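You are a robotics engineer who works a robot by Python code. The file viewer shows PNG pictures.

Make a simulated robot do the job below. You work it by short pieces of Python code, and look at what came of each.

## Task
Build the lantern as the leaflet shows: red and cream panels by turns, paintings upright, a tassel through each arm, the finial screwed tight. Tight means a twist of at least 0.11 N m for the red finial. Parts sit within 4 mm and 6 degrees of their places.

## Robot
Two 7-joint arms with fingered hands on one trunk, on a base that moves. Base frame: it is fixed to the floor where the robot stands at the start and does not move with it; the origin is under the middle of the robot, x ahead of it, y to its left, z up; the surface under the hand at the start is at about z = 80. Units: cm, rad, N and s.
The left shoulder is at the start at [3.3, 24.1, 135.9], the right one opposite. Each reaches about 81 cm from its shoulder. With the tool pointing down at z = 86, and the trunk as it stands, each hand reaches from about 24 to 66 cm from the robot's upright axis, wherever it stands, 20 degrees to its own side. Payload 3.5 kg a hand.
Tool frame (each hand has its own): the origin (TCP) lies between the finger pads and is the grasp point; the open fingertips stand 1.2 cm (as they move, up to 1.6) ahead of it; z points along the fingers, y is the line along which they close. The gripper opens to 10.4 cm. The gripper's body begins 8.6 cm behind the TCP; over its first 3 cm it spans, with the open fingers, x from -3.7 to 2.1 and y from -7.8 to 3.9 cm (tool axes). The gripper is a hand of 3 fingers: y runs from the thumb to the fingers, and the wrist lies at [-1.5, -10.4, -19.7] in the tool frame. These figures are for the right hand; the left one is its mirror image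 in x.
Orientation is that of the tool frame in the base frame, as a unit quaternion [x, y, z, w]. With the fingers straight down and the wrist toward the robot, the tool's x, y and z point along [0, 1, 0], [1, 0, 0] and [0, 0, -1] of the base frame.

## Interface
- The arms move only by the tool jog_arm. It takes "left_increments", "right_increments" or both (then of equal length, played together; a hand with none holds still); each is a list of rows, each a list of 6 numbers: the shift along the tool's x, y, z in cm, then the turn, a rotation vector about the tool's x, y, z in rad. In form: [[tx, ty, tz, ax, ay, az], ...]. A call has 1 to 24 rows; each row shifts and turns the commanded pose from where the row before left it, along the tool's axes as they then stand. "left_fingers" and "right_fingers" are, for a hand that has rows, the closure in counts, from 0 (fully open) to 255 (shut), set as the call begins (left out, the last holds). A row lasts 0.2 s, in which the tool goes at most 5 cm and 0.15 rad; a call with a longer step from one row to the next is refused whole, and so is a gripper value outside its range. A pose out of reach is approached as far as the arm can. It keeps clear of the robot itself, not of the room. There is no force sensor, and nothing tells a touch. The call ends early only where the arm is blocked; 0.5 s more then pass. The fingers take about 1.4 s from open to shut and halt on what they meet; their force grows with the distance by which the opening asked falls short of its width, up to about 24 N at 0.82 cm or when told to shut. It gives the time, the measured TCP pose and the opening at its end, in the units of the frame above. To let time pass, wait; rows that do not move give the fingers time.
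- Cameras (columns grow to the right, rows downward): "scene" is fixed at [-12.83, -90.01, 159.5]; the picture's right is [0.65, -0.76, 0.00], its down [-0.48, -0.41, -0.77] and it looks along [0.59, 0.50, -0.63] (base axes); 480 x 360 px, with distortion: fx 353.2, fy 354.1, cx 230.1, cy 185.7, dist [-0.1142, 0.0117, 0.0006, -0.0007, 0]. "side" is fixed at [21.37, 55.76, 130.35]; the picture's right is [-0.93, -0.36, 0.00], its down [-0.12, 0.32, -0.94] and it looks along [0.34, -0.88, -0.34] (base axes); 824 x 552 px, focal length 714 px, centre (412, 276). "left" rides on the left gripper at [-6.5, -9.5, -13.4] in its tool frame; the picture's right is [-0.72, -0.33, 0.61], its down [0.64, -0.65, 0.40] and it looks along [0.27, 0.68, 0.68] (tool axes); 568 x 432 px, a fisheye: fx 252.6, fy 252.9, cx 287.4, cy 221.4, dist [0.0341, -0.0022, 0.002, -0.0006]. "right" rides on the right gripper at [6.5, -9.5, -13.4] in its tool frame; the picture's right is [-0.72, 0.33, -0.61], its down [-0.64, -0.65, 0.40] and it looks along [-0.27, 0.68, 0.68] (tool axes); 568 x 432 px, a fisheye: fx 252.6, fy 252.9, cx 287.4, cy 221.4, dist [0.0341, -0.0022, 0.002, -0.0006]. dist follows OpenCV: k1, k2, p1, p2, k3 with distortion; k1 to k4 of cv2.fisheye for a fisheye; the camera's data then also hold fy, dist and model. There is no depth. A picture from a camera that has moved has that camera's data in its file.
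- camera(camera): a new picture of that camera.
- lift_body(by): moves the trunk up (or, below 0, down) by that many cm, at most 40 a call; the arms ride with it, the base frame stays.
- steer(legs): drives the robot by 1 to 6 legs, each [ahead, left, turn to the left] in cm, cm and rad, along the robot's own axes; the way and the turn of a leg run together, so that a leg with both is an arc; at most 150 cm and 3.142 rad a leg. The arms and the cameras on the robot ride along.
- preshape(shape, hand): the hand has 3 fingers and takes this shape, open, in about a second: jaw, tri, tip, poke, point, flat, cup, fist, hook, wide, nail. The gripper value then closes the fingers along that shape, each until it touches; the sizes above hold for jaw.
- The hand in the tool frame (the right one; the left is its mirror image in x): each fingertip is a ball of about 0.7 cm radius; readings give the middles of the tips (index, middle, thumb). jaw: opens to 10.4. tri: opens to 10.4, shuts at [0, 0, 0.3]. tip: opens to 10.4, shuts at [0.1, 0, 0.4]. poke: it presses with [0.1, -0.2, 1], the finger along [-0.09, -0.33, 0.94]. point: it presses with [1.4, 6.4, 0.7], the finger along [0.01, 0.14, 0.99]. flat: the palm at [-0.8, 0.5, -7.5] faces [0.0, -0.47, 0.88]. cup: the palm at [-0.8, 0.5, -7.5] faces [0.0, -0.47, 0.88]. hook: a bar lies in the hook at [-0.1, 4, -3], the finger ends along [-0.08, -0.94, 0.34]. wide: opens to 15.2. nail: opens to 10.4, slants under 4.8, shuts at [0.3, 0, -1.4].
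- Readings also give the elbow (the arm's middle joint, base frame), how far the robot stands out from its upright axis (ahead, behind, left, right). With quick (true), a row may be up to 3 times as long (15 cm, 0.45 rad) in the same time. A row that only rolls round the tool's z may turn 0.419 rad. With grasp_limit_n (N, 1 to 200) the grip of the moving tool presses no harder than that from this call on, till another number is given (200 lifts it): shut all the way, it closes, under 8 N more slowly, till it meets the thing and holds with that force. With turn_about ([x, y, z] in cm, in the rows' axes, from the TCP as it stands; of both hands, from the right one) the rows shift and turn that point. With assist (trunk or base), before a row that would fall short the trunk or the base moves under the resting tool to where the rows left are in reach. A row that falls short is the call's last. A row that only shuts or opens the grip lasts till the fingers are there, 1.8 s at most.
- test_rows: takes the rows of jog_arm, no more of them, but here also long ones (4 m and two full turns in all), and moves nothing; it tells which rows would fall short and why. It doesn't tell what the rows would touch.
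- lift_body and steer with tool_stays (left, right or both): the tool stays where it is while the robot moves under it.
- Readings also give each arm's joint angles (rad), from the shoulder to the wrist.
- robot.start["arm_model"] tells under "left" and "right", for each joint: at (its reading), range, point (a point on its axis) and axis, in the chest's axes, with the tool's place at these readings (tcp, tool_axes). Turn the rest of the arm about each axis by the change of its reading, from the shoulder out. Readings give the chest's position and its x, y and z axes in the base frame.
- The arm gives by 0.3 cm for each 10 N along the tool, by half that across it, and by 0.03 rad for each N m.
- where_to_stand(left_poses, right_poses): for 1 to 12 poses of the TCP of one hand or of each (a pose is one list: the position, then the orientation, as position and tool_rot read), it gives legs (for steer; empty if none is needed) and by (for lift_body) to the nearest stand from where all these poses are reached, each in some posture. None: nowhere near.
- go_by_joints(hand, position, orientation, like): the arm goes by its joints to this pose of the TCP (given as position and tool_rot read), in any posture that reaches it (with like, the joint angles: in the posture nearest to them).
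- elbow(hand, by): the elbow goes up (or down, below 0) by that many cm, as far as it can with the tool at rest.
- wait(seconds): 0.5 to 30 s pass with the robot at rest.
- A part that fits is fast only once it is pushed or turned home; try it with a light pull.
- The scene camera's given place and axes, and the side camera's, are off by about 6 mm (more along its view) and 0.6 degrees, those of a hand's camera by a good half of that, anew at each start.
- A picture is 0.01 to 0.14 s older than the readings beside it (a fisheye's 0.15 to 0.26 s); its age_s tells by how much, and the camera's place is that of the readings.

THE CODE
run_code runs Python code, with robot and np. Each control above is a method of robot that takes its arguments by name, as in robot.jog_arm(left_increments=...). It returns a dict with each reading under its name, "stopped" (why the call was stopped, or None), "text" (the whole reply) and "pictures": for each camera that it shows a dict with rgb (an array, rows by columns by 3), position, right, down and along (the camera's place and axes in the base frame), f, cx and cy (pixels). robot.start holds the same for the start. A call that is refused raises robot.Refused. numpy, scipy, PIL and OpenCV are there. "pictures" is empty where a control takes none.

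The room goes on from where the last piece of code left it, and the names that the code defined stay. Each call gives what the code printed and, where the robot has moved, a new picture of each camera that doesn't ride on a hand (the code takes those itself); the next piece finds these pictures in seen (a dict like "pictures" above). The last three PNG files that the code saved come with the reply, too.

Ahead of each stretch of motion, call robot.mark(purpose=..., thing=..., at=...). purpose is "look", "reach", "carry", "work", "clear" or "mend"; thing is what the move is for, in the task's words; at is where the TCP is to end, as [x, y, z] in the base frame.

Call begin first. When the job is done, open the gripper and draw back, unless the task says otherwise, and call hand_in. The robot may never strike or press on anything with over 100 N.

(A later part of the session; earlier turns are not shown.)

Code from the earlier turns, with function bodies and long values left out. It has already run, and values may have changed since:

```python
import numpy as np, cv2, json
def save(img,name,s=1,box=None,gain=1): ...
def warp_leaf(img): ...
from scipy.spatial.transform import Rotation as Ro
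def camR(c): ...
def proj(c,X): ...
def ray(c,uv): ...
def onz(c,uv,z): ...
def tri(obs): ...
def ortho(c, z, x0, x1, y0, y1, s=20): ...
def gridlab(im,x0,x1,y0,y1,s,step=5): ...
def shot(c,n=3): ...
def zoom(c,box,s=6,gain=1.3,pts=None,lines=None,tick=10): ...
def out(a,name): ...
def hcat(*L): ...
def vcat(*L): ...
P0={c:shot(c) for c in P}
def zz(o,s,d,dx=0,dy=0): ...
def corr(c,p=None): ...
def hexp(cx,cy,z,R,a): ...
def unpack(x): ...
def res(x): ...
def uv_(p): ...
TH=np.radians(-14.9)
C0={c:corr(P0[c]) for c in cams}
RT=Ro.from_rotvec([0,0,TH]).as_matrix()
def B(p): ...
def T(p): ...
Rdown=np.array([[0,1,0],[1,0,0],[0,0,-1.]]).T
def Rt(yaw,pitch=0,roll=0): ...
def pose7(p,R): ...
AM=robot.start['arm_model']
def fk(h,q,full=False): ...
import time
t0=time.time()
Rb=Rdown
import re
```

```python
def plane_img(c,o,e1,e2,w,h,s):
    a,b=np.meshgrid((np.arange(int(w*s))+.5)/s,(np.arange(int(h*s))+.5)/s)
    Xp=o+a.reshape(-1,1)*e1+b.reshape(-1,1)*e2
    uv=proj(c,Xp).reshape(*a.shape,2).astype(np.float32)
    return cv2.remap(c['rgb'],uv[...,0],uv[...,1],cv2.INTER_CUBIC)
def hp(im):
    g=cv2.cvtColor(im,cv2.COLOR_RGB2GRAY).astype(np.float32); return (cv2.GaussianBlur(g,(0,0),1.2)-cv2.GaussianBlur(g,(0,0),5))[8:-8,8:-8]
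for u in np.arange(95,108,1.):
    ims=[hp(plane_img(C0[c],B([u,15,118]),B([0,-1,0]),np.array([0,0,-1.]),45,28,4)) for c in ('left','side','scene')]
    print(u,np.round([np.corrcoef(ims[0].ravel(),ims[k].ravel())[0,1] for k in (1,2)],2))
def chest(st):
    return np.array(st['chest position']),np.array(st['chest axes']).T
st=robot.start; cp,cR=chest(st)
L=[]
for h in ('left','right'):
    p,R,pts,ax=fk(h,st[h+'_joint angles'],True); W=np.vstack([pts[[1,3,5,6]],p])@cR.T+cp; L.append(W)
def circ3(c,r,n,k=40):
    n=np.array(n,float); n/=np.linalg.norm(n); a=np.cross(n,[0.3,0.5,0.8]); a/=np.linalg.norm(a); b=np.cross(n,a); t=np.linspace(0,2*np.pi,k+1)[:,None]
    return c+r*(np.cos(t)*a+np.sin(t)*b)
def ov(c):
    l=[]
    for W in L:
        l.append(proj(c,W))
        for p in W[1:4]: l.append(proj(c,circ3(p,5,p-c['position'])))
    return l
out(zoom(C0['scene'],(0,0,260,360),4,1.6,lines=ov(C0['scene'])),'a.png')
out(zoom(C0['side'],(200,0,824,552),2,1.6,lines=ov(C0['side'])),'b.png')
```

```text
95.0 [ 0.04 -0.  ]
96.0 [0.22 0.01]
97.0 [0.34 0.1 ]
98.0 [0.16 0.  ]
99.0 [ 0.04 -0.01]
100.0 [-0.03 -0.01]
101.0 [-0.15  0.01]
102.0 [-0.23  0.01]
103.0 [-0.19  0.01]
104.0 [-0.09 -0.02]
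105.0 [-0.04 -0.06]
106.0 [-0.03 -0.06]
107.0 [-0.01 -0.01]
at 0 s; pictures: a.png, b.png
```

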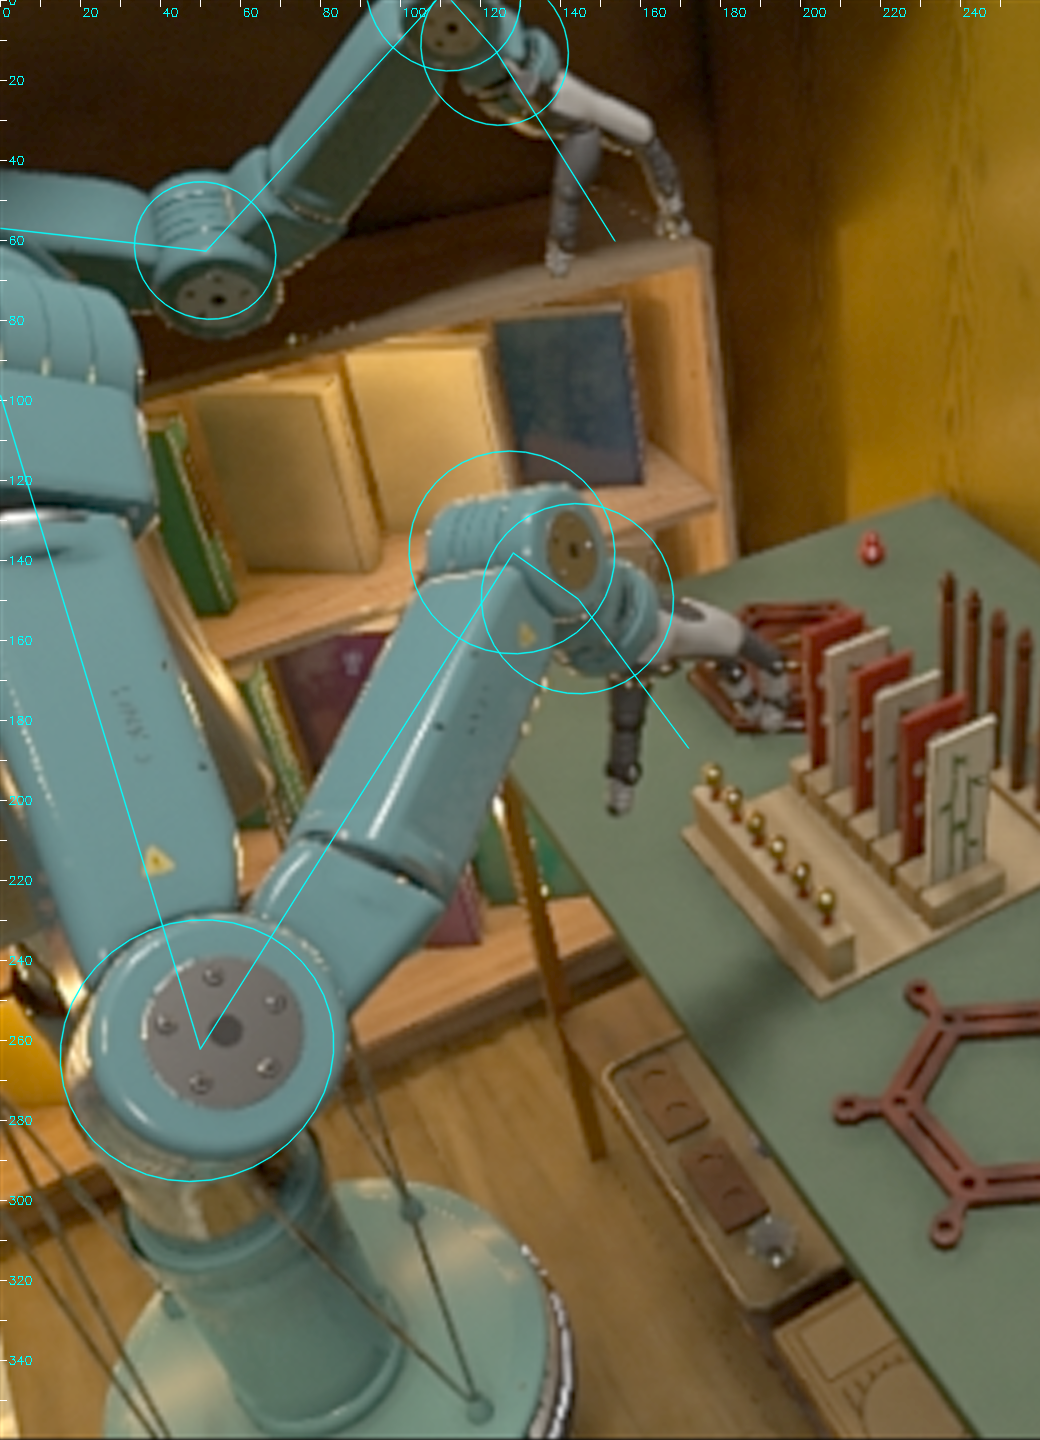

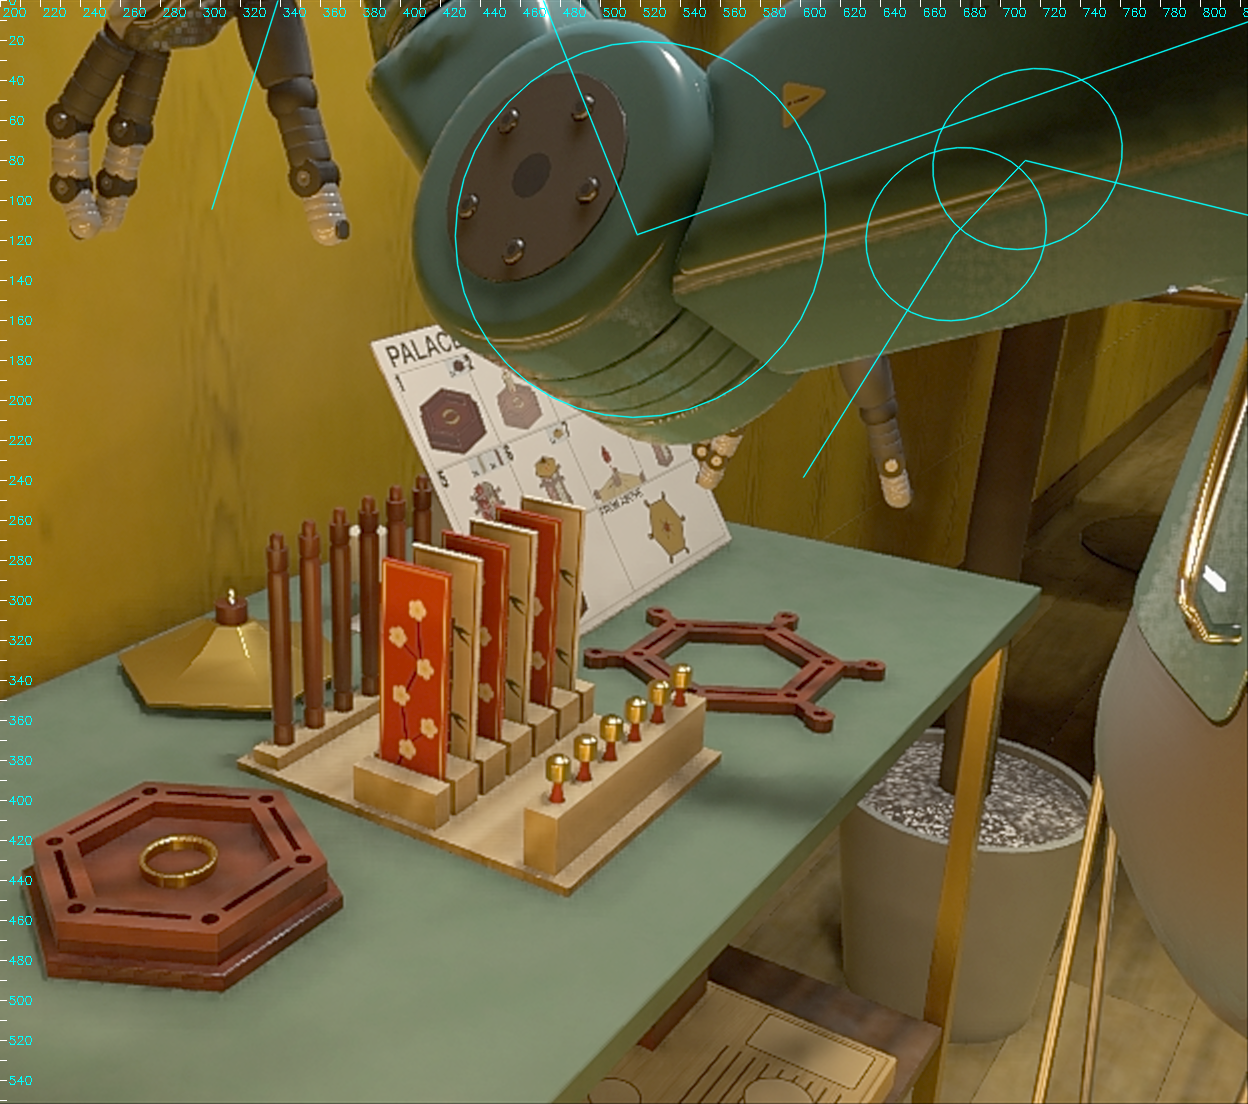

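```python
print('strut foot',T(onz(C0['left'],(330+1050/5,70+228/5),80.3)[0]),T(onz(C0['left'],(330+1115/5,70+305/5),80.3)[0]))
SG={'left':1,'right':-1}
def rotv(a,t):
    K=np.array([[0,-a[2],a[1]],[a[2],0,-a[0]],[-a[1],a[0],0]]); return np.eye(3)+np.sin(t)*K+(1-np.cos(t))*K@K
Z0={h:fk(h,np.zeros(7),True) for h in SG}
for h in SG:
    a=Z0[h][3]; a/=np.linalg.norm(a,axis=1)[:,None]
def fk2(h,q):
    p0,R0,P_,A_=Z0[h]; R=np.eye(3); t=np.zeros(3); pts=np.zeros((7,3)); axs=np.zeros((7,3))
    for i in range(7):
        pts[i]=R@P_[i]+t; axs[i]=R@A_[i]; Ri=rotv(A_[i],q[i]); t=t+R@(P_[i]-Ri@P_[i]); R=R@Ri
    return R@p0+t,R@R0,pts,axs
LIM=np.array(AM['right']['range'])
def rv(R): return Ro.from_matrix(R).as_rotvec()
def ik(h,p,R,q0,it=60,null=None):
    q=np.array(q0,float)
    for k in range(it):
        pc,Rc,pts,ax=fk2(h,q); e=np.r_[p-pc,20*rv(R@Rc.T)]
        if np.linalg.norm(e)<0.01 and (null is None or k>15): break
        J=np.vstack([np.cross(ax,pc-pts).T,20*ax.T]); Jp=J.T@np.linalg.inv(J@J.T+0.3*np.eye(6))
        dq=Jp@e
        if null is not None and k<15: dq+=(np.eye(7)-np.linalg.pinv(J)@J)@(null-q)*0.5
        dq*=min(1,0.35/max(1e-9,np.abs(dq).max())); q=np.clip(q+dq,LIM[:,0],LIM[:,1])
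    return q,np.linalg.norm(e)
def hand_sph(h,op=6):
    w=op/2+0.7
    S=[(-1.5,-10.4,-19.7,5),(-1.5,-7.1,-15.3,4.3),(-1.2,-4.5,-12,3.6),(-0.5,-1.5,-10,3.0),(-0.2,1.5,-8.3,2.6),(-0.2,w/2+2.5,-5,2.0),(-0.2,w+0.8,-2.3,1.7),(0.6,w,0.3,0.8),(-1.1,w,0.3,0.8),(0,-3.6,-8,2.0),(0,-w/2-2.7,-4,1.4),(0,-w-0.4,-1.6,1),(0,-w,0.2,0.8),(6.5,-9.5,-13.4,2.2)]
    S=np.array(S,float)
    if h=='left': S[:,0]*=-1
    return S
def arm_sph(h,q,cp,cR,op=6):
    p,R,pts,ax=fk2(h,q); S=hand_sph(h,op); out_=[np.c_[S[:,:3]@R.T+p,S[:,3]]]
    out_.append([np.r_[pts[3],6.3]])
    out_.append([np.r_[pts[4]+(pts[5]-pts[4])*t,4.8-0.6*t] for t in np.linspace(-0.15,0.85,6)])
    out_.append([np.r_[pts[1]+(pts[3]-pts[1])*t,6] for t in np.linspace(0,0.8,5)])
    A=np.vstack(out_); A[:,:3]=A[:,:3]@cR.T+cp; return A
def sd_box(p,lo,hi):
    c=(np.array(lo)+hi)/2; d=np.abs(p-c)-(np.array(hi)-lo)/2
    return np.linalg.norm(np.maximum(d,0),axis=1)+np.minimum(d.max(1),0)
def sd_cyl(p,c,r,z0,z1):
    d=np.c_[np.hypot(p[:,0]-c[0],p[:,1]-c[1])-r,np.abs(p[:,2]-(z0+z1)/2)-(z1-z0)/2]
    return np.linalg.norm(np.maximum(d,0),axis=1)+np.minimum(d.max(1),0)
def sd_leaf(p):
    e=np.array([15.0,26.3]); Ln=np.linalg.norm(e); e/=Ln; w=p[:,[0,2]]-[63.85,80]
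    q=np.c_[w@e,p[:,1],w@[-e[1],e[0]]]; return sd_box(q,(0,-74.4,-.4),(Ln,-32,0))
OB={'leaf':sd_leaf,'wall':lambda p:96.7-p[:,0],'table':lambda p:sd_box(p,(35.3,-80,0),(96,28.6,80)),'strut':lambda p:sd_box(p,(70,-60,80),(83,-47,95)),
 'posts':lambda p:sd_box(p,(68.8,-27.3,80),(70.3,-8.8,97.7)),'panels':lambda p:sd_box(p,(55.2,-27.4,80),(60.9,-10,97.7)),'roof':lambda p:np.minimum(sd_cyl(p,(83.85,-19.5),10,80,83),sd_cyl(p,(83.85,-19.5),4,80,87))}
def clear(A,skip=()):
    p=T(A[:,:3]); d={k:(f(p)-A[:,3]) for k,f in OB.items() if k not in skip}
    return {k:(round(float(v.min()),1),int(v.argmin())) for k,v in d.items()}
def chest_at(u,v,hd,drop):
    xs=np.interp(drop,[0,10,20,30,35,40],[1.1,1.4,2.4,6.2,8.7,11]); pit=np.arcsin(xs/29.)
    Rz=RT@rotv([0,0,1],np.radians(hd)); return B([u,v,0])+Rz@[xs,0,136-drop],Rz@rotv([0,1,0],pit)
def solve(h,pT,R,cp,cR,seeds):
    sols=[]
    for s_ in seeds:
        q,e=ik(h,cR.T@(B(pT)-cp),cR.T@R,s_)
        if e<0.05: sols.append(q)
    return sols
seeds=[[0.9,0.6,0.3,1.0,0.3,-1.2,0.3],[0.6,1.0,0.9,1.0,0,-1,0],[1.0,0.3,-0.6,1.0,0,-1,0],[0.9,1.2,1.5,1.0,-1,-1,0],[0.9,1.2,-1.5,1.0,1,-1,0],[0.9,0.6,0,1.0,1.5,-1,1]]
t0=time.time(); Rz_=[]
for h,stands in (('right',[(10,v,hd) for v in (-15,-8,0) for hd in (45,60,75)]),('left',[(10,v,hd) for v in (-35,-25,-15) for hd in (-45,-60,-75)])):
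  for (u,v,hd) in stands:
    best=None
    for drop in (15,25):
      cp,cR=chest_at(u,v,hd,drop)
      for yaw,pit in ((-85,15),(-75,20),(-65,30),(-75,30)):
        R=Rt(yaw,pit); W=B([88.6,-43.6,83.3])+R@hand_sph(h)[0,:3]; Sh=cp+cR@Z0[h][2][1]
        D=np.linalg.norm(W-Sh)
        if D>57: continue
        for q in solve(h,[88.6,-43.6,83.3],R,cp,cR,seeds[:5]):
            c=clear(arm_sph(h,q,cp,cR),('table',)); m=min(x[0] for x in c.values())
            if best is None or m>best[0]: best=(m,drop,yaw,pit,round(D,1),q,c)
    print(h,(u,v,hd),best)
print(time.time()-t0)
```

```text
strut foot [ 82.32 -41.29  80.3 ] [ 76.49 -40.52  80.3 ]
right (10, -15, 45) (-2.1, 15, -65, 30, np.float64(55.8), array([ 0.55,  0.65,  0.12,  0.78, -0.68, -1.36,  1.62]), {'leaf': (-1.2, 19), 'wall': (5.3, 7), 'strut': (4.3, 5), 'posts': (-2.1, 18), 'panels': (-0.3, 16), 'roof': (3.7, 13)})
right (10, -15, 60) (-1.0, 15, -75, 30, np.float64(55.8), array([ 0.69,  1.28, -1.39,  0.78,  0.79, -1.41,  2.25]), {'leaf': (-1.0, 18), 'wall': (3.5, 13), 'strut': (4.1, 5), 'posts': (1.7, 18), 'panels': (8.0, 16), 'roof': (3.5, 0)})
right (10, -15, 75) (2.2, 15, -75, 30, np.float64(55.1), array([ 0.4 ,  1.49, -1.76,  0.86,  1.34, -1.07,  2.43]), {'leaf': (2.2, 18), 'wall': (3.5, 13), 'strut': (4.1, 5), 'posts': (3.6, 18), 'panels': (10.9, 17), 'roof': (3.5, 0)})
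right (10, -8, 45) (-1.4, 15, -65, 30, np.float64(56.0), array([ 0.83,  1.12, -1.33,  0.76,  0.44, -1.29,  2.09]), {'leaf': (-1.4, 19), 'wall': (5.3, 7), 'strut': (4.3, 5), 'posts': (-0.3, 18), 'panels': (4.9, 16), 'roof': (3.7, 13)})
right (10, -8, 60) (1.0, 15, -75, 30, np.float64(56.5), array([ 0.59,  1.33, -1.48,  0.7 ,  0.92, -1.21,  2.23]), {'leaf': (1.0, 18), 'wall': (3.5, 13), 'strut': (4.1, 5), 'posts': (1.6, 18), 'panels': (7.6, 16), 'roof': (3.5, 0)})
right (10, -8, 75) (3.0, 25, -75, 30, np.float64(52.9), array([ 0.75,  1.83, -2.08,  1.07,  1.3 , -0.93,  2.35]), {'leaf': (3.3, 19), 'wall': (3.5, 13), 'strut': (4.1, 5), 'posts': (3.0, 18), 'panels': (9.5, 24), 'roof': (3.5, 0)})
right (10, 0, 45) (-1.1, 25, -65, 30, np.float64(52.4), array([ 0.94,  1.53, -1.36,  1.11,  0.54, -1.26,  2.01]), {'leaf': (-1.1, 19), 'wall': (5.3, 7), 'strut': (4.3, 5), 'posts': (-0.9, 18), 'panels': (3.6, 16), 'roof': (3.7, 13)})
right (10, 0, 60) (1.3, 25, -75, 30, np.float64(54.2), array([ 0.78,  1.7 , -1.7 ,  0.95,  1.01, -1.08,  2.17]), {'leaf': (2.3, 19), 'wall': (3.5, 13), 'strut': (4.1, 5), 'posts': (1.3, 18), 'panels': (7.1, 16), 'roof': (3.5, 0)})
right (10, 0, 75) (1.7, 25, -75, 20, np.float64(56.9), array([ 1.57,  1.97, -2.57,  0.64,  1.39, -0.8 ,  1.76]), {'leaf': (1.7, 19), 'wall': (3.1, 13), 'strut': (4.1, 5), 'posts': (2.5, 18), 'panels': (5.8, 14), 'roof': (7.2, 0)})
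left (10, -35, -45) (-1.7, 25, -75, 20, np.float64(55.9), array([ 1.19,  1.01, -1.04,  0.77,  2.26, -0.87, -1.24]), {'leaf': (4.1, 13), 'wall': (5.3, 5), 'strut': (4.5, 5), 'posts': (-1.7, 16), 'panels': (-1.1, 14), 'roof': (6.9, 0)})
left (10, -35, -60) (2.5, 25, -85, 15, np.float64(55.9), array([ 1.14,  1.38, -1.28,  0.77,  2.66, -1.02, -1.49]), {'leaf': (3.4, 18), 'wall': (2.9, 0), 'strut': (4.1, 5), 'posts': (2.5, 16), 'panels': (3.0, 14), 'roof': (8.2, 10)})
left (10, -35, -75) (2.5, 25, -65, 30, np.float64(50.4), array([ 0.55,  1.85, -1.67,  1.25,  1.25,  0.91,  0.71]), {'leaf': (2.5, 19), 'wall': (4.9, 8), 'strut': (4.7, 5), 'posts': (3.3, 18), 'panels': (10.4, 24), 'roof': (3.6, 0)})
left (10, -25, -45) (-4.5, 25, -65, 30, np.float64(54.6), array([ 1.09,  0.88, -0.91,  0.92,  2.09, -0.49, -1.03]), {'leaf': (3.3, 13), 'wall': (4.9, 8), 'strut': (4.7, 5), 'posts': (-4.5, 16), 'panels': (-4.3, 14), 'roof': (3.6, 0)})
left (10, -25, -60) (0.6, 25, -75, 20, np.float64(54.0), array([ 1.06,  1.29, -1.12,  0.97,  2.47, -0.65, -1.19]), {'leaf': (4.1, 13), 'wall': (5.3, 5), 'strut': (4.5, 5), 'posts': (0.6, 16), 'panels': (1.5, 14), 'roof': (6.9, 0)})
left (10, -25, -75) (3.6, 15, -75, 20, np.float64(56.5), array([ 0.1 ,  1.26, -0.4 ,  0.7 ,  2.86, -0.71, -1.65]), {'leaf': (3.9, 19), 'wall': (5.3, 5), 'strut': (4.5, 5), 'posts': (3.6, 17), 'panels': (6.8, 14), 'roof': (6.9, 0)})
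left (10, -15, -45) None
left (10, -15, -60) (-1.5, 25, -75, 20, np.float64(56.5), array([ 1.2 ,  0.97, -0.99,  0.7 ,  2.1 , -0.72, -1.03]), {'leaf': (4.1, 13), 'wall': (5.3, 5), 'strut': (4.5, 5), 'posts': (-1.5, 15), 'panels': (-0.9, 14), 'roof': (6.9, 0)})
left (10, -15, -75) (3.2, 25, -75, 20, np.float64(53.9), array([ 1.08,  1.49, -1.36,  0.98,  2.85, -0.53, -1.34]), {'leaf': (4.1, 13), 'wall': (5.3, 5), 'strut': (4.5, 5), 'posts': (3.2, 16), 'panels': (4.8, 14), 'roof': (6.9, 0)})
4.441195726394653
at 0 s; pictures: none, as the robot has not moved
```

```python
def onplane(c,uv,n,d):
    r_=ray(c,uv); n=B(n); t=(d-c['position']@n)/(r_@n); return c['position']+r_*t[:,None]
print('strut top',T(onplane(C0['left'],(330+1075/5,70+170/5),[0,1,0],-41)[0]))
for p in ((2,199),(40,183),(60,176)): print('shelf foot',T(onz(C0['right'],p,0)[0]))
for v in np.arange(40,75,3.):
    ims=[hp(plane_img(C0[c],B([85,v,95]),B([-1,0,0]),np.array([0,0,-1.]),45,45,3)) for c in ('left','scene')]
    print(v,np.round(np.corrcoef(ims[0].ravel(),ims[1].ravel())[0,1],2),end='; ')
out(hcat(zoom(P0['left'],(170,260,400,432),3),zoom(P0['right'],(0,0,200,432),2)),'a.png')
print(T(tri([(C0['scene'],(177,62)),(C0['left'],(198,281))])[0]),tri([(C0['scene'],(177,62)),(C0['left'],(198,281))])[1])
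# base rim
for z in (10,20,30):
    p=onz(C0['right'],[(5,263),(30,270),(55,290),(73,320),(78,350),(70,380)],z); print(z,np.hypot(p[:,0]-.19,p[:,1]))
```

```text
strut top [ 80.79 -41.    85.74]
shelf foot [17.23 57.59 -0.  ]
shelf foot [37.39 55.59  0.  ]
shelf foot [47.92 54.22  0.  ]
40.0 -0.04; 43.0 0.03; 46.0 0.08; 49.0 0.05; 52.0 0.03; 55.0 0.05; 58.0 0.12; 61.0 0.18; 64.0 0.28; 67.0 0.33; 70.0 0.23; 73.0 0.05; [ 72.63  45.91 107.69] [array([-10.6,   1.8]), array([  3.9, -19.9])]
10 [27.   24.12 21.92 21.76 22.5  23.45]
20 [23.6  22.4  21.99 22.83 23.6  23.85]
30 [20.72 21.22 22.36 23.95 24.71 24.42]
at 0 s; pictures: a.png
```

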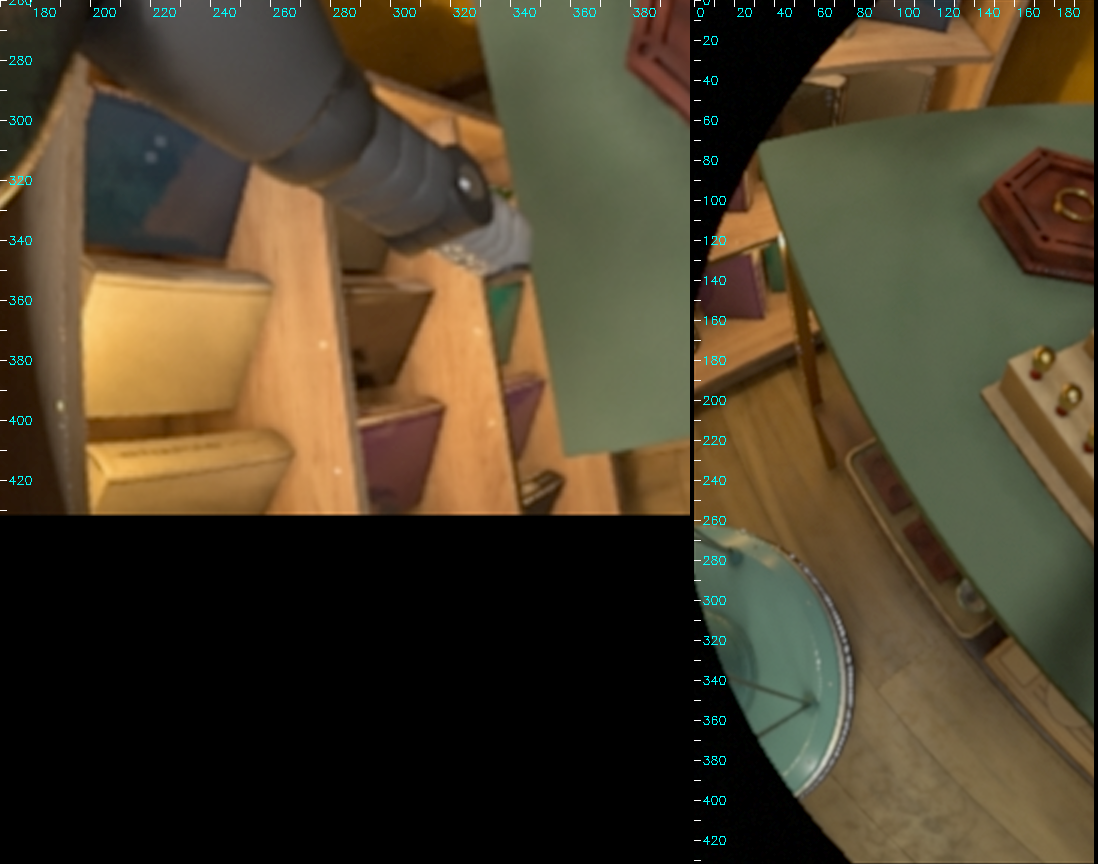

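```python
OB['strut']=lambda p:sd_box(p,(70,-66,80),(82.5,-40.5,90))
def swivel_family(h,p,R,cp,cR,q0,n=14,step=0.15):
    q,e=ik(h,cR.T@(p-cp),cR.T@R,q0)
    if e>0.05: return []
    fam=[q]
    for sgn in (1,-1):
        qq=q.copy(); prev=None
        for k in range(n):
            pc,Rc,pts,ax=fk2(h,qq); J=np.vstack([np.cross(ax,pc-pts).T,20*ax.T]); nv=np.linalg.svd(J)[2][-1]
            if prev is None: nv*=sgn*np.sign(nv[2])
            elif nv@prev<0: nv=-nv
            prev=nv; qq,e=ik(h,cR.T@(p-cp),cR.T@R,np.clip(qq+nv*step*2,LIM[:,0],LIM[:,1]))
            if e>0.05: break
            fam.append(qq) if sgn>0 else fam.insert(0,qq)
    return fam
pc=np.array([88.6,-43.6,83.1]); RS=[]
t0=time.time()
for (u,v,hd) in [(10,v,hd) for v in (-14,-8,-2) for hd in (70,80,90)]:
  for drop in (20,25,30):
    cp,cR=chest_at(u,v,hd,drop); best=None
    for yaw in (-70,-80,-90):
      for pit in (8,15):
        for roll in (-10,0,10):
            R=Rt(yaw,pit,roll); W=B(pc)+R@hand_sph('right')[0,:3]; D=np.linalg.norm(W-cp-cR@Z0['right'][2][1])
            if D>56.5: continue
            for q in swivel_family('right',B(pc),R,cp,cR,[0.75,1.8,-2.0,1.0,1.3,-0.9,2.3],n=5,step=0.25):
                c=clear(arm_sph('right',q,cp,cR),('table',)); m=min(x[0] for x in c.values())
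                if best is None or m>best[0]: best=(m,yaw,pit,roll,round(D,1),q,c)
    print((u,v,hd,drop),best)
print(time.time()-t0)
```

```text
(10, -14, 70, 20) (1.3, -90, 15, 10, np.float64(53.5), array([-1.06,  1.91, -0.75,  1.02,  2.19, -0.7 ,  2.31]), {'leaf': (1.3, 19), 'wall': (1.8, 13), 'strut': (1.5, 3), 'posts': (6.6, 18), 'panels': (13.2, 24), 'roof': (7.9, 0)})
(10, -14, 70, 25) (1.9, -70, 15, -10, np.float64(53.2), array([-0.7 ,  1.95, -1.07,  1.04,  2.28, -0.7 ,  1.73]), {'leaf': (1.9, 19), 'wall': (1.9, 13), 'strut': (3.4, 3), 'posts': (7.1, 18), 'panels': (10.1, 24), 'roof': (7.6, 13)})
(10, -14, 70, 30) (1.9, -70, 15, -10, np.float64(52.2), array([-0.56,  2.06, -1.3 ,  1.12,  2.54, -0.62,  1.52]), {'leaf': (2.7, 19), 'wall': (1.9, 13), 'strut': (3.4, 3), 'posts': (6.5, 18), 'panels': (6.8, 24), 'roof': (7.6, 13)})
(10, -14, 80, 20) (1.9, -70, 15, -10, np.float64(55.4), array([-0.67,  1.66, -1.24,  0.83,  2.36, -0.68,  1.69]), {'leaf': (2.0, 19), 'wall': (1.9, 13), 'strut': (3.4, 3), 'posts': (6.9, 18), 'panels': (11.4, 14), 'roof': (7.6, 13)})
(10, -14, 80, 25) (1.9, -70, 15, -10, np.float64(54.4), array([ 0.13,  1.79, -1.89,  0.94,  2.25, -0.69,  1.66]), {'leaf': (2.0, 19), 'wall': (1.9, 13), 'strut': (3.4, 3), 'posts': (6.7, 18), 'panels': (9.5, 24), 'roof': (7.6, 13)})
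(10, -14, 80, 30) (1.9, -70, 15, -10, np.float64(53.8), array([-0.29,  1.85, -1.79,  0.99,  2.86, -0.58,  1.27]), {'leaf': (3.5, 19), 'wall': (1.9, 13), 'strut': (3.4, 3), 'posts': (5.4, 17), 'panels': (5.2, 24), 'roof': (7.6, 13)})
(10, -14, 90, 20) (-0.4, -90, 15, 10, np.float64(55.8), array([ 1.64,  2.14, -2.57,  0.79,  1.29, -1.02,  2.2 ]), {'leaf': (-0.4, 19), 'wall': (1.8, 13), 'strut': (1.5, 3), 'posts': (4.4, 18), 'panels': (9.7, 14), 'roof': (7.9, 0)})
(10, -14, 90, 25) (0.7, -70, 15, -10, np.float64(56.5), array([ 1.5 ,  2.1 , -2.57,  0.7 ,  1.58, -0.95,  1.61]), {'leaf': (0.7, 19), 'wall': (1.9, 13), 'strut': (3.4, 3), 'posts': (4.8, 17), 'panels': (7.4, 14), 'roof': (7.6, 13)})
(10, -14, 90, 30) (1.5, -90, 15, 10, np.float64(55.0), array([ 1.16,  2.09, -2.57,  0.87,  1.93, -0.79,  1.99]), {'leaf': (1.5, 19), 'wall': (1.8, 13), 'strut': (1.5, 3), 'posts': (4.2, 18), 'panels': (6.6, 24), 'roof': (7.9, 0)})
(10, -8, 70, 20) (1.5, -70, 15, -10, np.float64(56.2), array([-1.09,  1.69, -0.61,  0.73,  2.14, -0.76,  1.7 ]), {'leaf': (1.5, 19), 'wall': (1.9, 13), 'strut': (3.4, 3), 'posts': (6.5, 18), 'panels': (10.6, 14), 'roof': (7.6, 13)})
(10, -8, 70, 25) (1.9, -70, 15, -10, np.float64(54.9), array([-0.34,  1.8 , -1.33,  0.88,  2.18, -0.71,  1.64]), {'leaf': (1.9, 19), 'wall': (1.9, 13), 'strut': (3.4, 3), 'posts': (6.5, 18), 'panels': (9.3, 24), 'roof': (7.6, 13)})
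(10, -8, 70, 30) (1.9, -70, 15, -10, np.float64(54.1), array([ 0.11,  1.91, -1.62,  0.96,  2.1 , -0.74,  1.59]), {'leaf': (1.9, 19), 'wall': (1.9, 13), 'strut': (3.4, 3), 'posts': (6.1, 18), 'panels': (6.7, 24), 'roof': (7.6, 13)})
(10, -8, 80, 20) (0.9, -70, 15, 0, np.float64(54.9), array([-0.22,  1.6 , -1.93,  0.88,  2.65, -0.34,  1.62]), {'leaf': (0.9, 20), 'wall': (4.1, 13), 'strut': (1.9, 3), 'posts': (5.3, 18), 'panels': (10.7, 14), 'roof': (8.1, 13)})
(10, -8, 80, 25) (1.5, -90, 15, 10, np.float64(55.2), array([-0.09,  1.66, -2.07,  0.86,  2.86, -0.52,  1.72]), {'leaf': (3.1, 20), 'wall': (1.8, 13), 'strut': (1.5, 3), 'posts': (4.9, 17), 'panels': (7.4, 25), 'roof': (7.9, 0)})
(10, -8, 80, 30) (1.9, -70, 15, -10, np.float64(56.2), array([ 0.89,  1.87, -2.52,  0.74,  2.31, -0.72,  1.37]), {'leaf': (2.6, 19), 'wall': (1.9, 13), 'strut': (3.4, 3), 'posts': (4.7, 17), 'panels': (5.0, 24), 'roof': (7.6, 13)})
(10, -8, 90, 20) (-0.6, -80, 15, 10, np.float64(56.5), array([ 1.7 ,  2.28, -2.57,  0.71,  1.18, -0.79,  2.01]), {'leaf': (-0.6, 19), 'wall': (4.1, 13), 'strut': (0.9, 3), 'posts': (2.9, 18), 'panels': (7.8, 16), 'roof': (8.1, 10)})
(10, -8, 90, 25) (-0.2, -80, 15, 10, np.float64(56.0), array([ 1.54,  2.27, -2.57,  0.76,  1.43, -0.72,  1.94]), {'leaf': (-0.2, 20), 'wall': (4.1, 13), 'strut': (0.9, 3), 'posts': (2.7, 18), 'panels': (7.6, 16), 'roof': (8.1, 10)})
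(10, -8, 90, 30) (0.0, -80, 15, 10, np.float64(56.2), array([ 1.44,  2.27, -2.57,  0.74,  1.68, -0.67,  1.77]), {'leaf': (0.0, 20), 'wall': (4.1, 13), 'strut': (0.9, 3), 'posts': (2.0, 18), 'panels': (5.2, 25), 'roof': (8.1, 10)})
(10, -2, 70, 20) (0.6, -70, 15, 0, np.float64(55.9), array([-0.63,  1.63, -1.26,  0.77,  2.27, -0.44,  1.73]), {'leaf': (0.6, 20), 'wall': (4.1, 13), 'strut': (1.9, 3), 'posts': (5.1, 18), 'panels': (10.5, 14), 'roof': (8.1, 13)})
(10, -2, 70, 25) (1.5, -90, 15, 10, np.float64(55.9), array([ 0.54,  1.74, -2.09,  0.78,  2.04, -0.7 ,  2.  ]), {'leaf': (1.9, 19), 'wall': (1.8, 13), 'strut': (1.5, 3), 'posts': (4.8, 18), 'panels': (8.5, 25), 'roof': (7.9, 0)})
(10, -2, 70, 30) (1.7, -80, 15, 0, np.float64(56.1), array([-0.18,  1.76, -1.83,  0.75,  2.86, -0.6 ,  1.34]), {'leaf': (3.2, 20), 'wall': (1.7, 13), 'strut': (2.5, 3), 'posts': (4.2, 17), 'panels': (4.2, 24), 'roof': (8.2, 10)})
(10, -2, 80, 20) (-2.7, -70, 15, 10, np.float64(55.9), array([ 1.64,  2.19, -2.57,  0.78,  1.1 , -0.59,  1.98]), {'leaf': (-2.7, 20), 'wall': (5.5, 7), 'strut': (0.4, 3), 'posts': (2.1, 19), 'panels': (7.2, 17), 'roof': (8.3, 13)})
(10, -2, 80, 25) (-0.1, -80, 15, 10, np.float64(56.3), array([ 1.51,  2.11, -2.57,  0.72,  1.48, -0.68,  1.89]), {'leaf': (-0.1, 20), 'wall': (4.1, 13), 'strut': (0.9, 3), 'posts': (2.7, 18), 'panels': (7.3, 14), 'roof': (8.1, 10)})
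(10, -2, 80, 30) (0.2, -80, 15, 10, np.float64(56.2), array([ 1.32,  2.1 , -2.57,  0.74,  1.83, -0.6 ,  1.73]), {'leaf': (0.2, 20), 'wall': (4.1, 13), 'strut': (0.9, 3), 'posts': (2.3, 18), 'panels': (5.2, 25), 'roof': (8.1, 10)})
(10, -2, 90, 20) None
(10, -2, 90, 25) None
(10, -2, 90, 30) None
25.94978904724121
at 0 s; pictures: none, as the robot has not moved
```

```python
t0=time.time()
for (u,v,hd) in [(9.5,v,hd) for v in (-30,-22,-14) for hd in (-60,-70,-80)]:
  for drop in (15,20,25):
    cp,cR=chest_at(u,v,hd,drop); best=None
    for yaw in (-60,-70,-80):
      for pit in (8,15):
        for roll in (-20,-10,0):
            R=Rt(yaw,pit,roll); W=B(pc)+R@hand_sph('left')[0,:3]; D=np.linalg.norm(W-cp-cR@Z0['left'][2][1])
            if D>56.5: continue
            fam=swivel_family('left',B(pc),R,cp,cR,[0.6,1.3,-0.8,0.8,-0.4,0.7,1.5],n=5,step=0.25); ms=[]
            for q in fam:
                c=clear(arm_sph('left',q,cp,cR),('table',)); m=min(x[0] for x in c.values()); ms.append(m)
                if best is None or m>best[0]: best=(m,yaw,pit,roll,round(float(D),1),q,c,ms)
    if best: print((u,v,hd,drop),best)
print(time.time()-t0)
```

```text
(9.5, -30, -60, 15) (1.1, -60, 15, 0, 55.1, array([ 0.64,  1.14, -0.8 ,  0.87, -0.97,  0.45,  2.17]), {'leaf': (1.1, 20), 'wall': (4.4, 6), 'strut': (1.7, 9), 'posts': (2.3, 17), 'panels': (5.9, 14), 'roof': (8.5, 10)}, [0.1, 0.6, 0.8, 0.9, 1.0, 1.0, 1.1, 0.9, -0.8, -2.3, -3.7])
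(9.5, -30, -60, 20) (3.0, -60, 15, -10, 55.8, array([ 1.27,  1.24, -1.76,  0.78, -0.15,  0.61,  1.87]), {'leaf': (3.1, 13), 'wall': (3.7, 5), 'strut': (3.0, 10), 'posts': (4.0, 17), 'panels': (6.7, 14), 'roof': (7.8, 0)}, [2.2, 2.4, 2.8, 3.0, 3.0, 2.1, 0.7, -1.1, -3.0, -4.2, -4.9])
(9.5, -30, -60, 25) (3.6, -70, 15, -10, 56.0, array([ 1.67,  1.27, -2.11,  0.76, -0.08,  0.85,  1.8 ]), {'leaf': (4.0, 18), 'wall': (3.6, 1), 'strut': (4.0, 10), 'posts': (3.9, 16), 'panels': (4.9, 14), 'roof': (8.0, 0)}, [3.2, 3.4, 3.6, 2.8, 1.7, 0.4, -1.2, -3.3, -5.2, -6.6, -6.9])
(9.5, -30, -70, 15) (2.7, -60, 15, -10, 56.4, array([ 0.22,  1.25, -0.47,  0.7 , -0.48,  0.69,  1.87]), {'leaf': (2.7, 19), 'wall': (3.7, 5), 'strut': (3.0, 10), 'posts': (3.4, 17), 'panels': (6.7, 14), 'roof': (7.8, 0)}, [1.0, 1.5, 1.8, 2.1, 2.3, 2.5, 2.7, 2.1, 0.5, -1.1, -2.2])
(9.5, -30, -70, 20) (3.1, -80, 15, 0, 56.3, array([ 0.48,  1.39, -0.82,  0.72, -0.32,  0.86,  1.59]), {'leaf': (3.1, 18), 'wall': (4.2, 1), 'strut': (3.4, 3), 'posts': (4.2, 16), 'panels': (5.9, 14), 'roof': (8.1, 10)}, [1.6, 1.9, 2.3, 2.6, 2.9, 3.1, 3.0, 1.3, -0.7, -2.7, -4.0])
(9.5, -30, -70, 25) (3.6, -70, 15, -10, 55.1, array([ 2.16,  1.58, -2.57,  0.86, -0.13,  0.86,  1.77]), {'leaf': (3.8, 18), 'wall': (3.6, 1), 'strut': (4.0, 10), 'posts': (4.1, 16), 'panels': (5.4, 14), 'roof': (8.0, 0)}, [3.6, 3.6, 3.6, 3.6, 3.6, 3.6, 3.6, 3.6, 3.5, 2.7, 1.4])
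(9.5, -30, -80, 15) (2.4, -60, 15, -10, 56.0, array([-0.57,  1.19,  0.32,  0.76, -0.45,  0.72,  1.82]), {'leaf': (2.4, 19), 'wall': (3.7, 5), 'strut': (3.0, 10), 'posts': (3.5, 17), 'panels': (7.0, 14), 'roof': (7.8, 0)}, [-0.2, 0.1, 0.4, 0.6, 0.8, 1.1, 1.4, 1.7, 2.1, 2.4, 1.7])
(9.5, -30, -80, 20) (2.4, -60, 15, -10, 54.2, array([ 1.77,  1.8 , -2.39,  0.96,  0.11,  0.64,  1.64]), {'leaf': (2.4, 19), 'wall': (3.7, 5), 'strut': (3.0, 10), 'posts': (5.3, 17), 'panels': (9.3, 14), 'roof': (7.8, 0)}, [2.4, 2.0, 1.6, 1.3, 0.9, 0.4, -0.3, -1.4, -2.8, -2.8, -2.8])
(9.5, -30, -80, 25) (3.0, -60, 15, -20, 55.8, array([ 1.55,  1.76, -2.2 ,  0.78,  0.22,  0.97,  1.75]), {'leaf': (3.1, 18), 'wall': (3.0, 5), 'strut': (3.5, 12), 'posts': (4.4, 16), 'panels': (5.9, 14), 'roof': (6.7, 0)}, [2.9, 3.0, 2.4, 1.9, 1.4, 0.6, -0.4, -1.7, -3.1, -3.2, -3.2])
(9.5, -22, -60, 20) (1.4, -60, 15, 0, 54.8, array([ 1.32,  1.12, -1.69,  0.9 , -0.75,  0.33,  2.34]), {'leaf': (1.4, 20), 'wall': (4.4, 6), 'strut': (1.7, 9), 'posts': (3.4, 17), 'panels': (6.5, 14), 'roof': (8.5, 10)}, [0.9, 1.0, 1.2, 1.3, 1.4, 1.4, 1.0, -0.6, -2.7, -4.6, -6.0])
(9.5, -22, -60, 25) (3.0, -60, 15, -10, 54.7, array([ 1.93,  1.1 , -2.57,  0.9 ,  0.25,  0.51,  1.84]), {'leaf': (3.1, 13), 'wall': (3.7, 5), 'strut': (3.0, 10), 'posts': (5.2, 17), 'panels': (7.6, 25), 'roof': (7.8, 0)}, [3.0, 3.0, 3.0, 3.0, 1.7, 0.2, -1.5, -3.8, -6.5, -7.6, -8.7])
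(9.5, -22, -70, 15) (1.3, -60, 15, 0, 54.8, array([ 0.53,  1.24, -0.81,  0.9 , -0.86,  0.34,  2.24]), {'leaf': (1.3, 20), 'wall': (4.4, 6), 'strut': (1.7, 9), 'posts': (3.5, 18), 'panels': (7.3, 14), 'roof': (8.5, 10)}, [0.5, 0.8, 0.9, 1.0, 1.1, 1.2, 1.3, 1.3, 0.5, -1.5, -3.0])
(9.5, -22, -70, 20) (3.0, -60, 15, -10, 55.4, array([ 1.43,  1.33, -2.08,  0.83,  0.14,  0.53,  1.78]), {'leaf': (3.1, 13), 'wall': (3.7, 5), 'strut': (3.0, 10), 'posts': (5.4, 17), 'panels': (8.6, 14), 'roof': (7.8, 0)}, [2.7, 2.9, 3.0, 3.0, 3.0, 3.0, 2.0, 0.2, -1.9, -3.9, -5.2])
(9.5, -22, -70, 25) (3.6, -70, 15, -10, 55.7, array([ 1.95,  1.34, -2.57,  0.8 ,  0.17,  0.78,  1.73]), {'leaf': (4.2, 18), 'wall': (3.6, 1), 'strut': (4.0, 10), 'posts': (5.4, 16), 'panels': (6.6, 25), 'roof': (8.0, 0)}, [3.6, 3.6, 3.6, 3.5, 2.7, 1.8, 0.3, -1.8, -4.3, -5.6, -6.4])
(9.5, -22, -80, 15) (3.0, -60, 15, -10, 56.4, array([-0.11,  1.25, -0.12,  0.72, -0.51,  0.62,  1.93]), {'leaf': (3.1, 13), 'wall': (3.7, 5), 'strut': (3.0, 10), 'posts': (3.5, 17), 'panels': (6.7, 14), 'roof': (7.8, 0)}, [1.4, 1.7, 2.0, 2.2, 2.5, 2.7, 2.9, 3.0, 2.1, 0.3, -1.5])
(9.5, -22, -80, 20) (3.4, -80, 15, 0, 56.3, array([-0.06,  1.45, -0.4 ,  0.72, -0.16,  0.79,  1.57]), {'leaf': (3.4, 19), 'wall': (4.2, 1), 'strut': (3.4, 3), 'posts': (5.2, 17), 'panels': (6.9, 14), 'roof': (8.1, 10)}, [2.2, 2.4, 2.7, 2.9, 3.0, 3.2, 3.4, 3.4, 1.9, -0.4, -2.5])
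(9.5, -22, -80, 25) (3.6, -70, 15, -10, 55.2, array([ 1.69,  1.67, -2.12,  0.85, -0.1 ,  0.81,  1.8 ]), {'leaf': (4.3, 18), 'wall': (3.6, 1), 'strut': (4.0, 10), 'posts': (4.4, 16), 'panels': (5.6, 14), 'roof': (8.0, 0)}, [3.4, 3.6, 3.6, 3.6, 3.5, 3.1, 2.5, 1.4, -0.0, -1.6, -2.0])
(9.5, -14, -60, 25) (1.4, -60, 15, 0, 54.9, array([ 1.81,  0.96, -2.31,  0.89, -0.41,  0.27,  2.37]), {'leaf': (1.4, 0), 'wall': (4.4, 6), 'strut': (1.7, 9), 'posts': (4.1, 18), 'panels': (6.8, 14), 'roof': (8.5, 10)}, [1.2, 1.3, 1.4, 1.4, 1.4, 0.8, -1.1, -3.4, -6.1, -8.0, -8.3])
(9.5, -14, -70, 20) (1.4, -60, 15, 0, 55.1, array([ 1.46,  1.18, -2.  ,  0.87, -0.4 ,  0.24,  2.22]), {'leaf': (1.4, 20), 'wall': (4.4, 6), 'strut': (1.7, 9), 'posts': (4.4, 18), 'panels': (8.2, 14), 'roof': (8.5, 10)}, [1.0, 1.1, 1.3, 1.4, 1.4, 1.4, 1.4, 0.4, -1.7, -3.7, -5.3])
(9.5, -14, -70, 25) (3.0, -60, 8, -10, 56.1, array([ 1.43,  1.22, -1.56,  0.75, -0.85,  0.68,  2.52]), {'leaf': (3.0, 13), 'wall': (3.4, 5), 'strut': (3.1, 10), 'posts': (3.2, 16), 'panels': (3.6, 14), 'roof': (8.8, 10)}, [2.1, 2.1, 2.5, 2.9, 3.0, 1.7, -0.1, -2.2, -4.2, -5.7, -6.3])
(9.5, -14, -80, 15) (1.4, -60, 15, 0, 55.4, array([ 0.27,  1.23, -0.46,  0.84, -1.04,  0.35,  2.38]), {'leaf': (1.4, 20), 'wall': (4.4, 6), 'strut': (1.7, 9), 'posts': (3.1, 17), 'panels': (6.5, 14), 'roof': (8.5, 10)}, [0.6, 0.9, 1.0, 1.1, 1.2, 1.2, 1.3, 1.4, 1.4, -0.4, -2.2])
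(9.5, -14, -80, 20) (3.0, -60, 15, -10, 55.9, array([ 1.56,  1.37, -2.39,  0.77,  0.44,  0.52,  1.68]), {'leaf': (3.1, 13), 'wall': (3.7, 5), 'strut': (3.0, 10), 'posts': (5.9, 17), 'panels': (9.3, 14), 'roof': (7.8, 0)}, [2.9, 3.0, 3.0, 3.0, 3.0, 3.0, 3.0, 1.4, -0.6, -2.8, -4.5])
(9.5, -14, -80, 25) (3.6, -70, 15, -10, 56.3, array([ 1.93,  1.42, -2.57,  0.72,  0.18,  0.77,  1.77]), {'leaf': (4.5, 18), 'wall': (3.6, 1), 'strut': (4.0, 10), 'posts': (5.1, 16), 'panels': (6.1, 25), 'roof': (8.0, 0)}, [3.6, 3.6, 3.6, 3.6, 3.3, 2.6, 1.6, -0.2, -2.6, -4.8, -5.7])
10.28166389465332
at 0 s; pictures: none, as the robot has not moved
```

```python
from scipy.spatial.transform import Slerp
S=dict(robot.start)
def upd(r,show=True):
    global S
    if 'clock' in r: S={k:v for k,v in r.items() if k!='pictures'}
    if r.get('stopped'): print('STOPPED:',r['stopped'])
    return r
def tcp(h): return np.array(S[h+'_position'],float),Ro.from_quat(S[h+'_tool_rot']).as_matrix()
def ypr(R):
    M=RT.T@R; y=M[:,1]; yaw=np.degrees(np.arctan2(y[1],y[0])); pit=np.degrees(np.arcsin(y[2]))
    D=Rt(yaw,pit,0).T@R; return np.array([yaw,pit,np.degrees(np.arctan2(D[0,2],D[2,2]))])
def stat(h):
    p,R=tcp(h); print(h,'t=%.1f'%S['clock'],'T',T(p),'ypr',ypr(R),'w',S[h+'_gripper_width'],'q',np.array(S[h+'_joint angles']),'elb',T(S[h+'_elbow']))
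def path(h,wps,start=None,smooth=0.4):
    """wps: (pos in table frame, R or None, cm per row [, rad per row]); gives the pose after each row"""
    p,R=start if start is not None else tcp(h)
    ps=[p]; Rs=[R]; ts=[0.]
    for w in wps:
        p2=B(w[0]); R2=Rs[-1] if w[1] is None else w[1]; v=w[2]; om=w[3] if len(w)>3 else 0.13
        ts.append(ts[-1]+max(np.linalg.norm(p2-ps[-1])/v,np.linalg.norm(rv(Rs[-1].T@R2))/om,0.05)); ps.append(p2); Rs.append(R2)
    ts=np.array(ts); ps=np.array(ps); sl=Slerp(ts,Ro.from_matrix(Rs))
    wd=smooth/0.2; n=max(1,int(np.ceil(ts[-1]+wd-1e-6))); k=(ts[-1]+wd)/n; o=[]
    for i in range(1,n+1):
        tt=np.clip(i*k-np.linspace(0,wd,9),0,ts[-1])
        o.append((np.array([np.interp(tt,ts,ps[:,j]).mean() for j in range(3)]),sl(tt).mean().as_matrix()))
    return (p,R),o
def rows_of(st,o):
    p,R=st; rows=[]
    for p2,R2 in o:
        rows.append([float(x) for x in np.r_[R.T@(p2-p),rv(R.T@R2)]]); p,R=p2,R2
    return rows
def play(h,rows,fingers=None,**kw):
    n=int(np.ceil(len(rows)/24)); m=int(np.ceil(len(rows)/n))
    for i in range(n):
        a={h+'_increments':rows[i*m:(i+1)*m]}
        if i==0:
            if fingers is not None: a[h+'_fingers']=int(round(fingers))
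        r=upd(robot.jog_arm(**a,**kw))
        if r.get('stopped'): print(r['text'][:400]); break
    return r
def move(h,wps,fingers=None,smooth=0.4,test=True,**kw):
    st,o=path(h,wps,smooth=smooth); rows=rows_of(st,o)
    if test and len(rows)<=24:
        t=robot.test_rows(**{h+'_increments':rows})['text']
        if 'fall short' in t: print('NOT MOVED',t); return None
    r=play(h,rows,fingers,**kw); stat(h); return r
def mark(purpose,thing,at): robot.mark(purpose=purpose,thing=thing,at=[round(float(x),1) for x in B(at)])
def sim(h,o,q,cp,cR,op=6,skip=('table',),every=1,null=None):
    for i,(p,R) in enumerate(o):
        q,e=ik(h,cR.T@(p-cp),cR.T@R,q,null=null); A=arm_sph(h,q,cp,cR,op); c=clear(A,skip); k=min(c,key=lambda k:c[k][0])
        if i%every==0 or i==len(o)-1: print(i,T(p),'e%.2f'%e,q,'elb z %.1f'%A[14,2],k,c[k])
    return q
STA=(9.5,-27,-72)
cp0,cR0=chest_at(*STA,0); cp1,cR1=chest_at(*STA,22)
Rc=Rt(-68,14,-10)
qg,e=ik('left',cR1.T@(B(pc)-cp1),cR1.T@Rc,[1.5,1.5,-1.9,0.85,-0.1,0.8,1.8]); print(qg,e,clear(arm_sph('left',qg,cp1,cR1)))
for q in swivel_family('left',B(pc),Rc,cp1,cR1,qg,n=6,step=0.2):
    A=arm_sph('left',q,cp1,cR1); c=clear(A,('table',)); print(q,T(A[14,:3]),min(x[0] for x in c.values()))
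st,o=path('left',[([88.3,-41,93],Rc,3),([84,-24,106],Rc,3)],start=(B(pc),Rc))
qp=sim('left',o,qg,cp1,cR1)
pp,Rp,_,_=fk2('left',qp); print(T(cR0@pp+cp0),ypr(cR0@Rp))
q0=np.array(S['left_joint angles'])
for t in np.linspace(0,1,9):
    q=q0+(qp-q0)*t; p,R,_,_=fk2('left',q); print(T(cR0@p+cp0),ypr(cR0@R))
print('pot',T(onz(C0['side'],(680,520),0)[0]))
```

```text
[ 1.38  1.48 -1.97  0.79  0.05  0.78  1.72] 0.0001559852396690611 {'leaf': (3.4, 18), 'wall': (3.9, 1), 'table': (1.2, 12), 'strut': (3.8, 10), 'posts': (5.5, 17), 'panels': (7.5, 14), 'roof': (8.2, 10)}
[ 1.82  1.44 -2.57  0.79  0.26  0.79  1.63] [ 63.98 -20.66 112.17] 2.9
[ 1.82  1.44 -2.57  0.79  0.26  0.79  1.63] [ 63.98 -20.66 112.17] 2.9
[ 1.82  1.44 -2.57  0.79  0.26  0.79  1.63] [ 63.98 -20.66 112.17] 2.9
[ 1.82  1.44 -2.57  0.79  0.26  0.79  1.63] [ 63.98 -20.66 112.17] 2.9
[ 1.82  1.44 -2.57  0.79  0.26  0.79  1.63] [ 63.98 -20.66 112.17] 2.9
[ 1.62  1.47 -2.27  0.79  0.14  0.79  1.68] [ 63.86 -20.08 111.6 ] 3.2
[ 1.38  1.48 -1.97  0.79  0.05  0.78  1.72] [ 63.77 -19.7  111.16] 3.4
[ 1.13  1.49 -1.66  0.79 -0.03  0.78  1.75] [ 63.68 -19.41 110.78] 3.5
[ 0.88  1.49 -1.36  0.79 -0.1   0.79  1.78] [ 63.6  -19.15 110.39] 3.6
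[ 0.63  1.48 -1.06  0.79 -0.18  0.79  1.82] [ 63.49 -18.88 109.96] 3.8
[ 0.4   1.46 -0.76  0.79 -0.29  0.8   1.86] [ 63.36 -18.59 109.38] 3.8
[ 0.2   1.43 -0.46  0.79 -0.43  0.81  1.92] [ 63.14 -18.24 108.48] 3.4
[ 0.09  1.37 -0.18  0.79 -0.65  0.85  2.  ] [ 62.78 -17.93 107.09] 2.2
0 [ 88.58 -43.4   83.87] e0.00 [ 1.41  1.51 -1.96  0.82 -0.01  0.78  1.75] elb z 111.5 leaf (3.5, 19)
1 [ 88.52 -42.87  85.88] e0.00 [ 1.49  1.57 -1.93  0.88 -0.16  0.78  1.85] elb z 112.3 leaf (2.8, 13)
2 [ 88.43 -42.13  88.69] e0.00 [ 1.56  1.64 -1.86  0.94 -0.37  0.81  1.98] elb z 112.9 leaf (1.3, 13)
3 [ 88.3  -41.26  91.43] e0.00 [ 1.6   1.69 -1.77  0.99 -0.53  0.85  2.1 ] elb z 113.3 leaf (0.0, 13)
4 [ 87.98 -39.76  93.73] e0.00 [ 1.61  1.75 -1.68  1.04 -0.64  0.91  2.17] elb z 113.6 leaf (0.3, 13)
5 [ 87.45 -37.63  95.58] e0.00 [ 1.61  1.82 -1.62  1.09 -0.7   0.96  2.21] elb z 114.0 leaf (2.5, 13)
6 [ 86.87 -35.35  97.32] e0.00 [ 1.61  1.88 -1.55  1.12 -0.74  1.01  2.24] elb z 114.3 leaf (5.2, 13)
7 [ 86.29 -33.07  99.07] e0.00 [ 1.6   1.94 -1.49  1.15 -0.77  1.07  2.25] elb z 114.7 leaf (5.7, 3)
8 [ 85.72 -30.79 100.81] e0.00 [ 1.59  1.99 -1.43  1.16 -0.78  1.13  2.26] elb z 115.0 leaf (6.1, 4)
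9 [ 85.14 -28.51 102.55] e0.00 [ 1.58  2.04 -1.37  1.16 -0.79  1.2   2.27] elb z 115.5 leaf (6.2, 6)
10 [ 84.57 -26.24 104.29] e0.00 [ 1.56  2.07 -1.32  1.14 -0.8   1.27  2.26] elb z 115.9 leaf (5.8, 7)
11 [ 84.16 -24.62 105.52] e0.00 [ 1.55  2.1  -1.27  1.12 -0.8   1.32  2.26] elb z 116.3 leaf (6.1, 7)
12 [ 84. -24. 106.] e0.01 [ 1.54  2.11 -1.26  1.12 -0.8   1.34  2.26] elb z 116.4 leaf (6.3, 7)
[ 83.52 -22.54 129.23] [-67.92  18.07 -10.3 ]
[ 24.42 -79.17 122.6 ] [-71.99   0.04  -0.04]
[ 39.38 -87.3  126.51] [-56.78  23.75  -5.8 ]
[ 54.   -89.55 133.52] [-47.62  45.69 -12.58]
[ 65.65 -86.71 140.47] [-49.01  63.37 -13.11]
[ 74.21 -80.29 144.53] [-73.99  71.72   7.74]
[ 80.82 -70.84 144.45] [-97.24  65.81  26.47]
[ 85.8  -57.86 140.75] [-95.09  52.82  20.77]
[ 87.54 -41.17 135.05] [-82.77  36.77   6.28]
[ 83.52 -22.54 129.23] [-67.92  18.07 -10.3 ]
pot [  42.19 -114.97    0.  ]
at 0 s; pictures: none, as the robot has not moved
```

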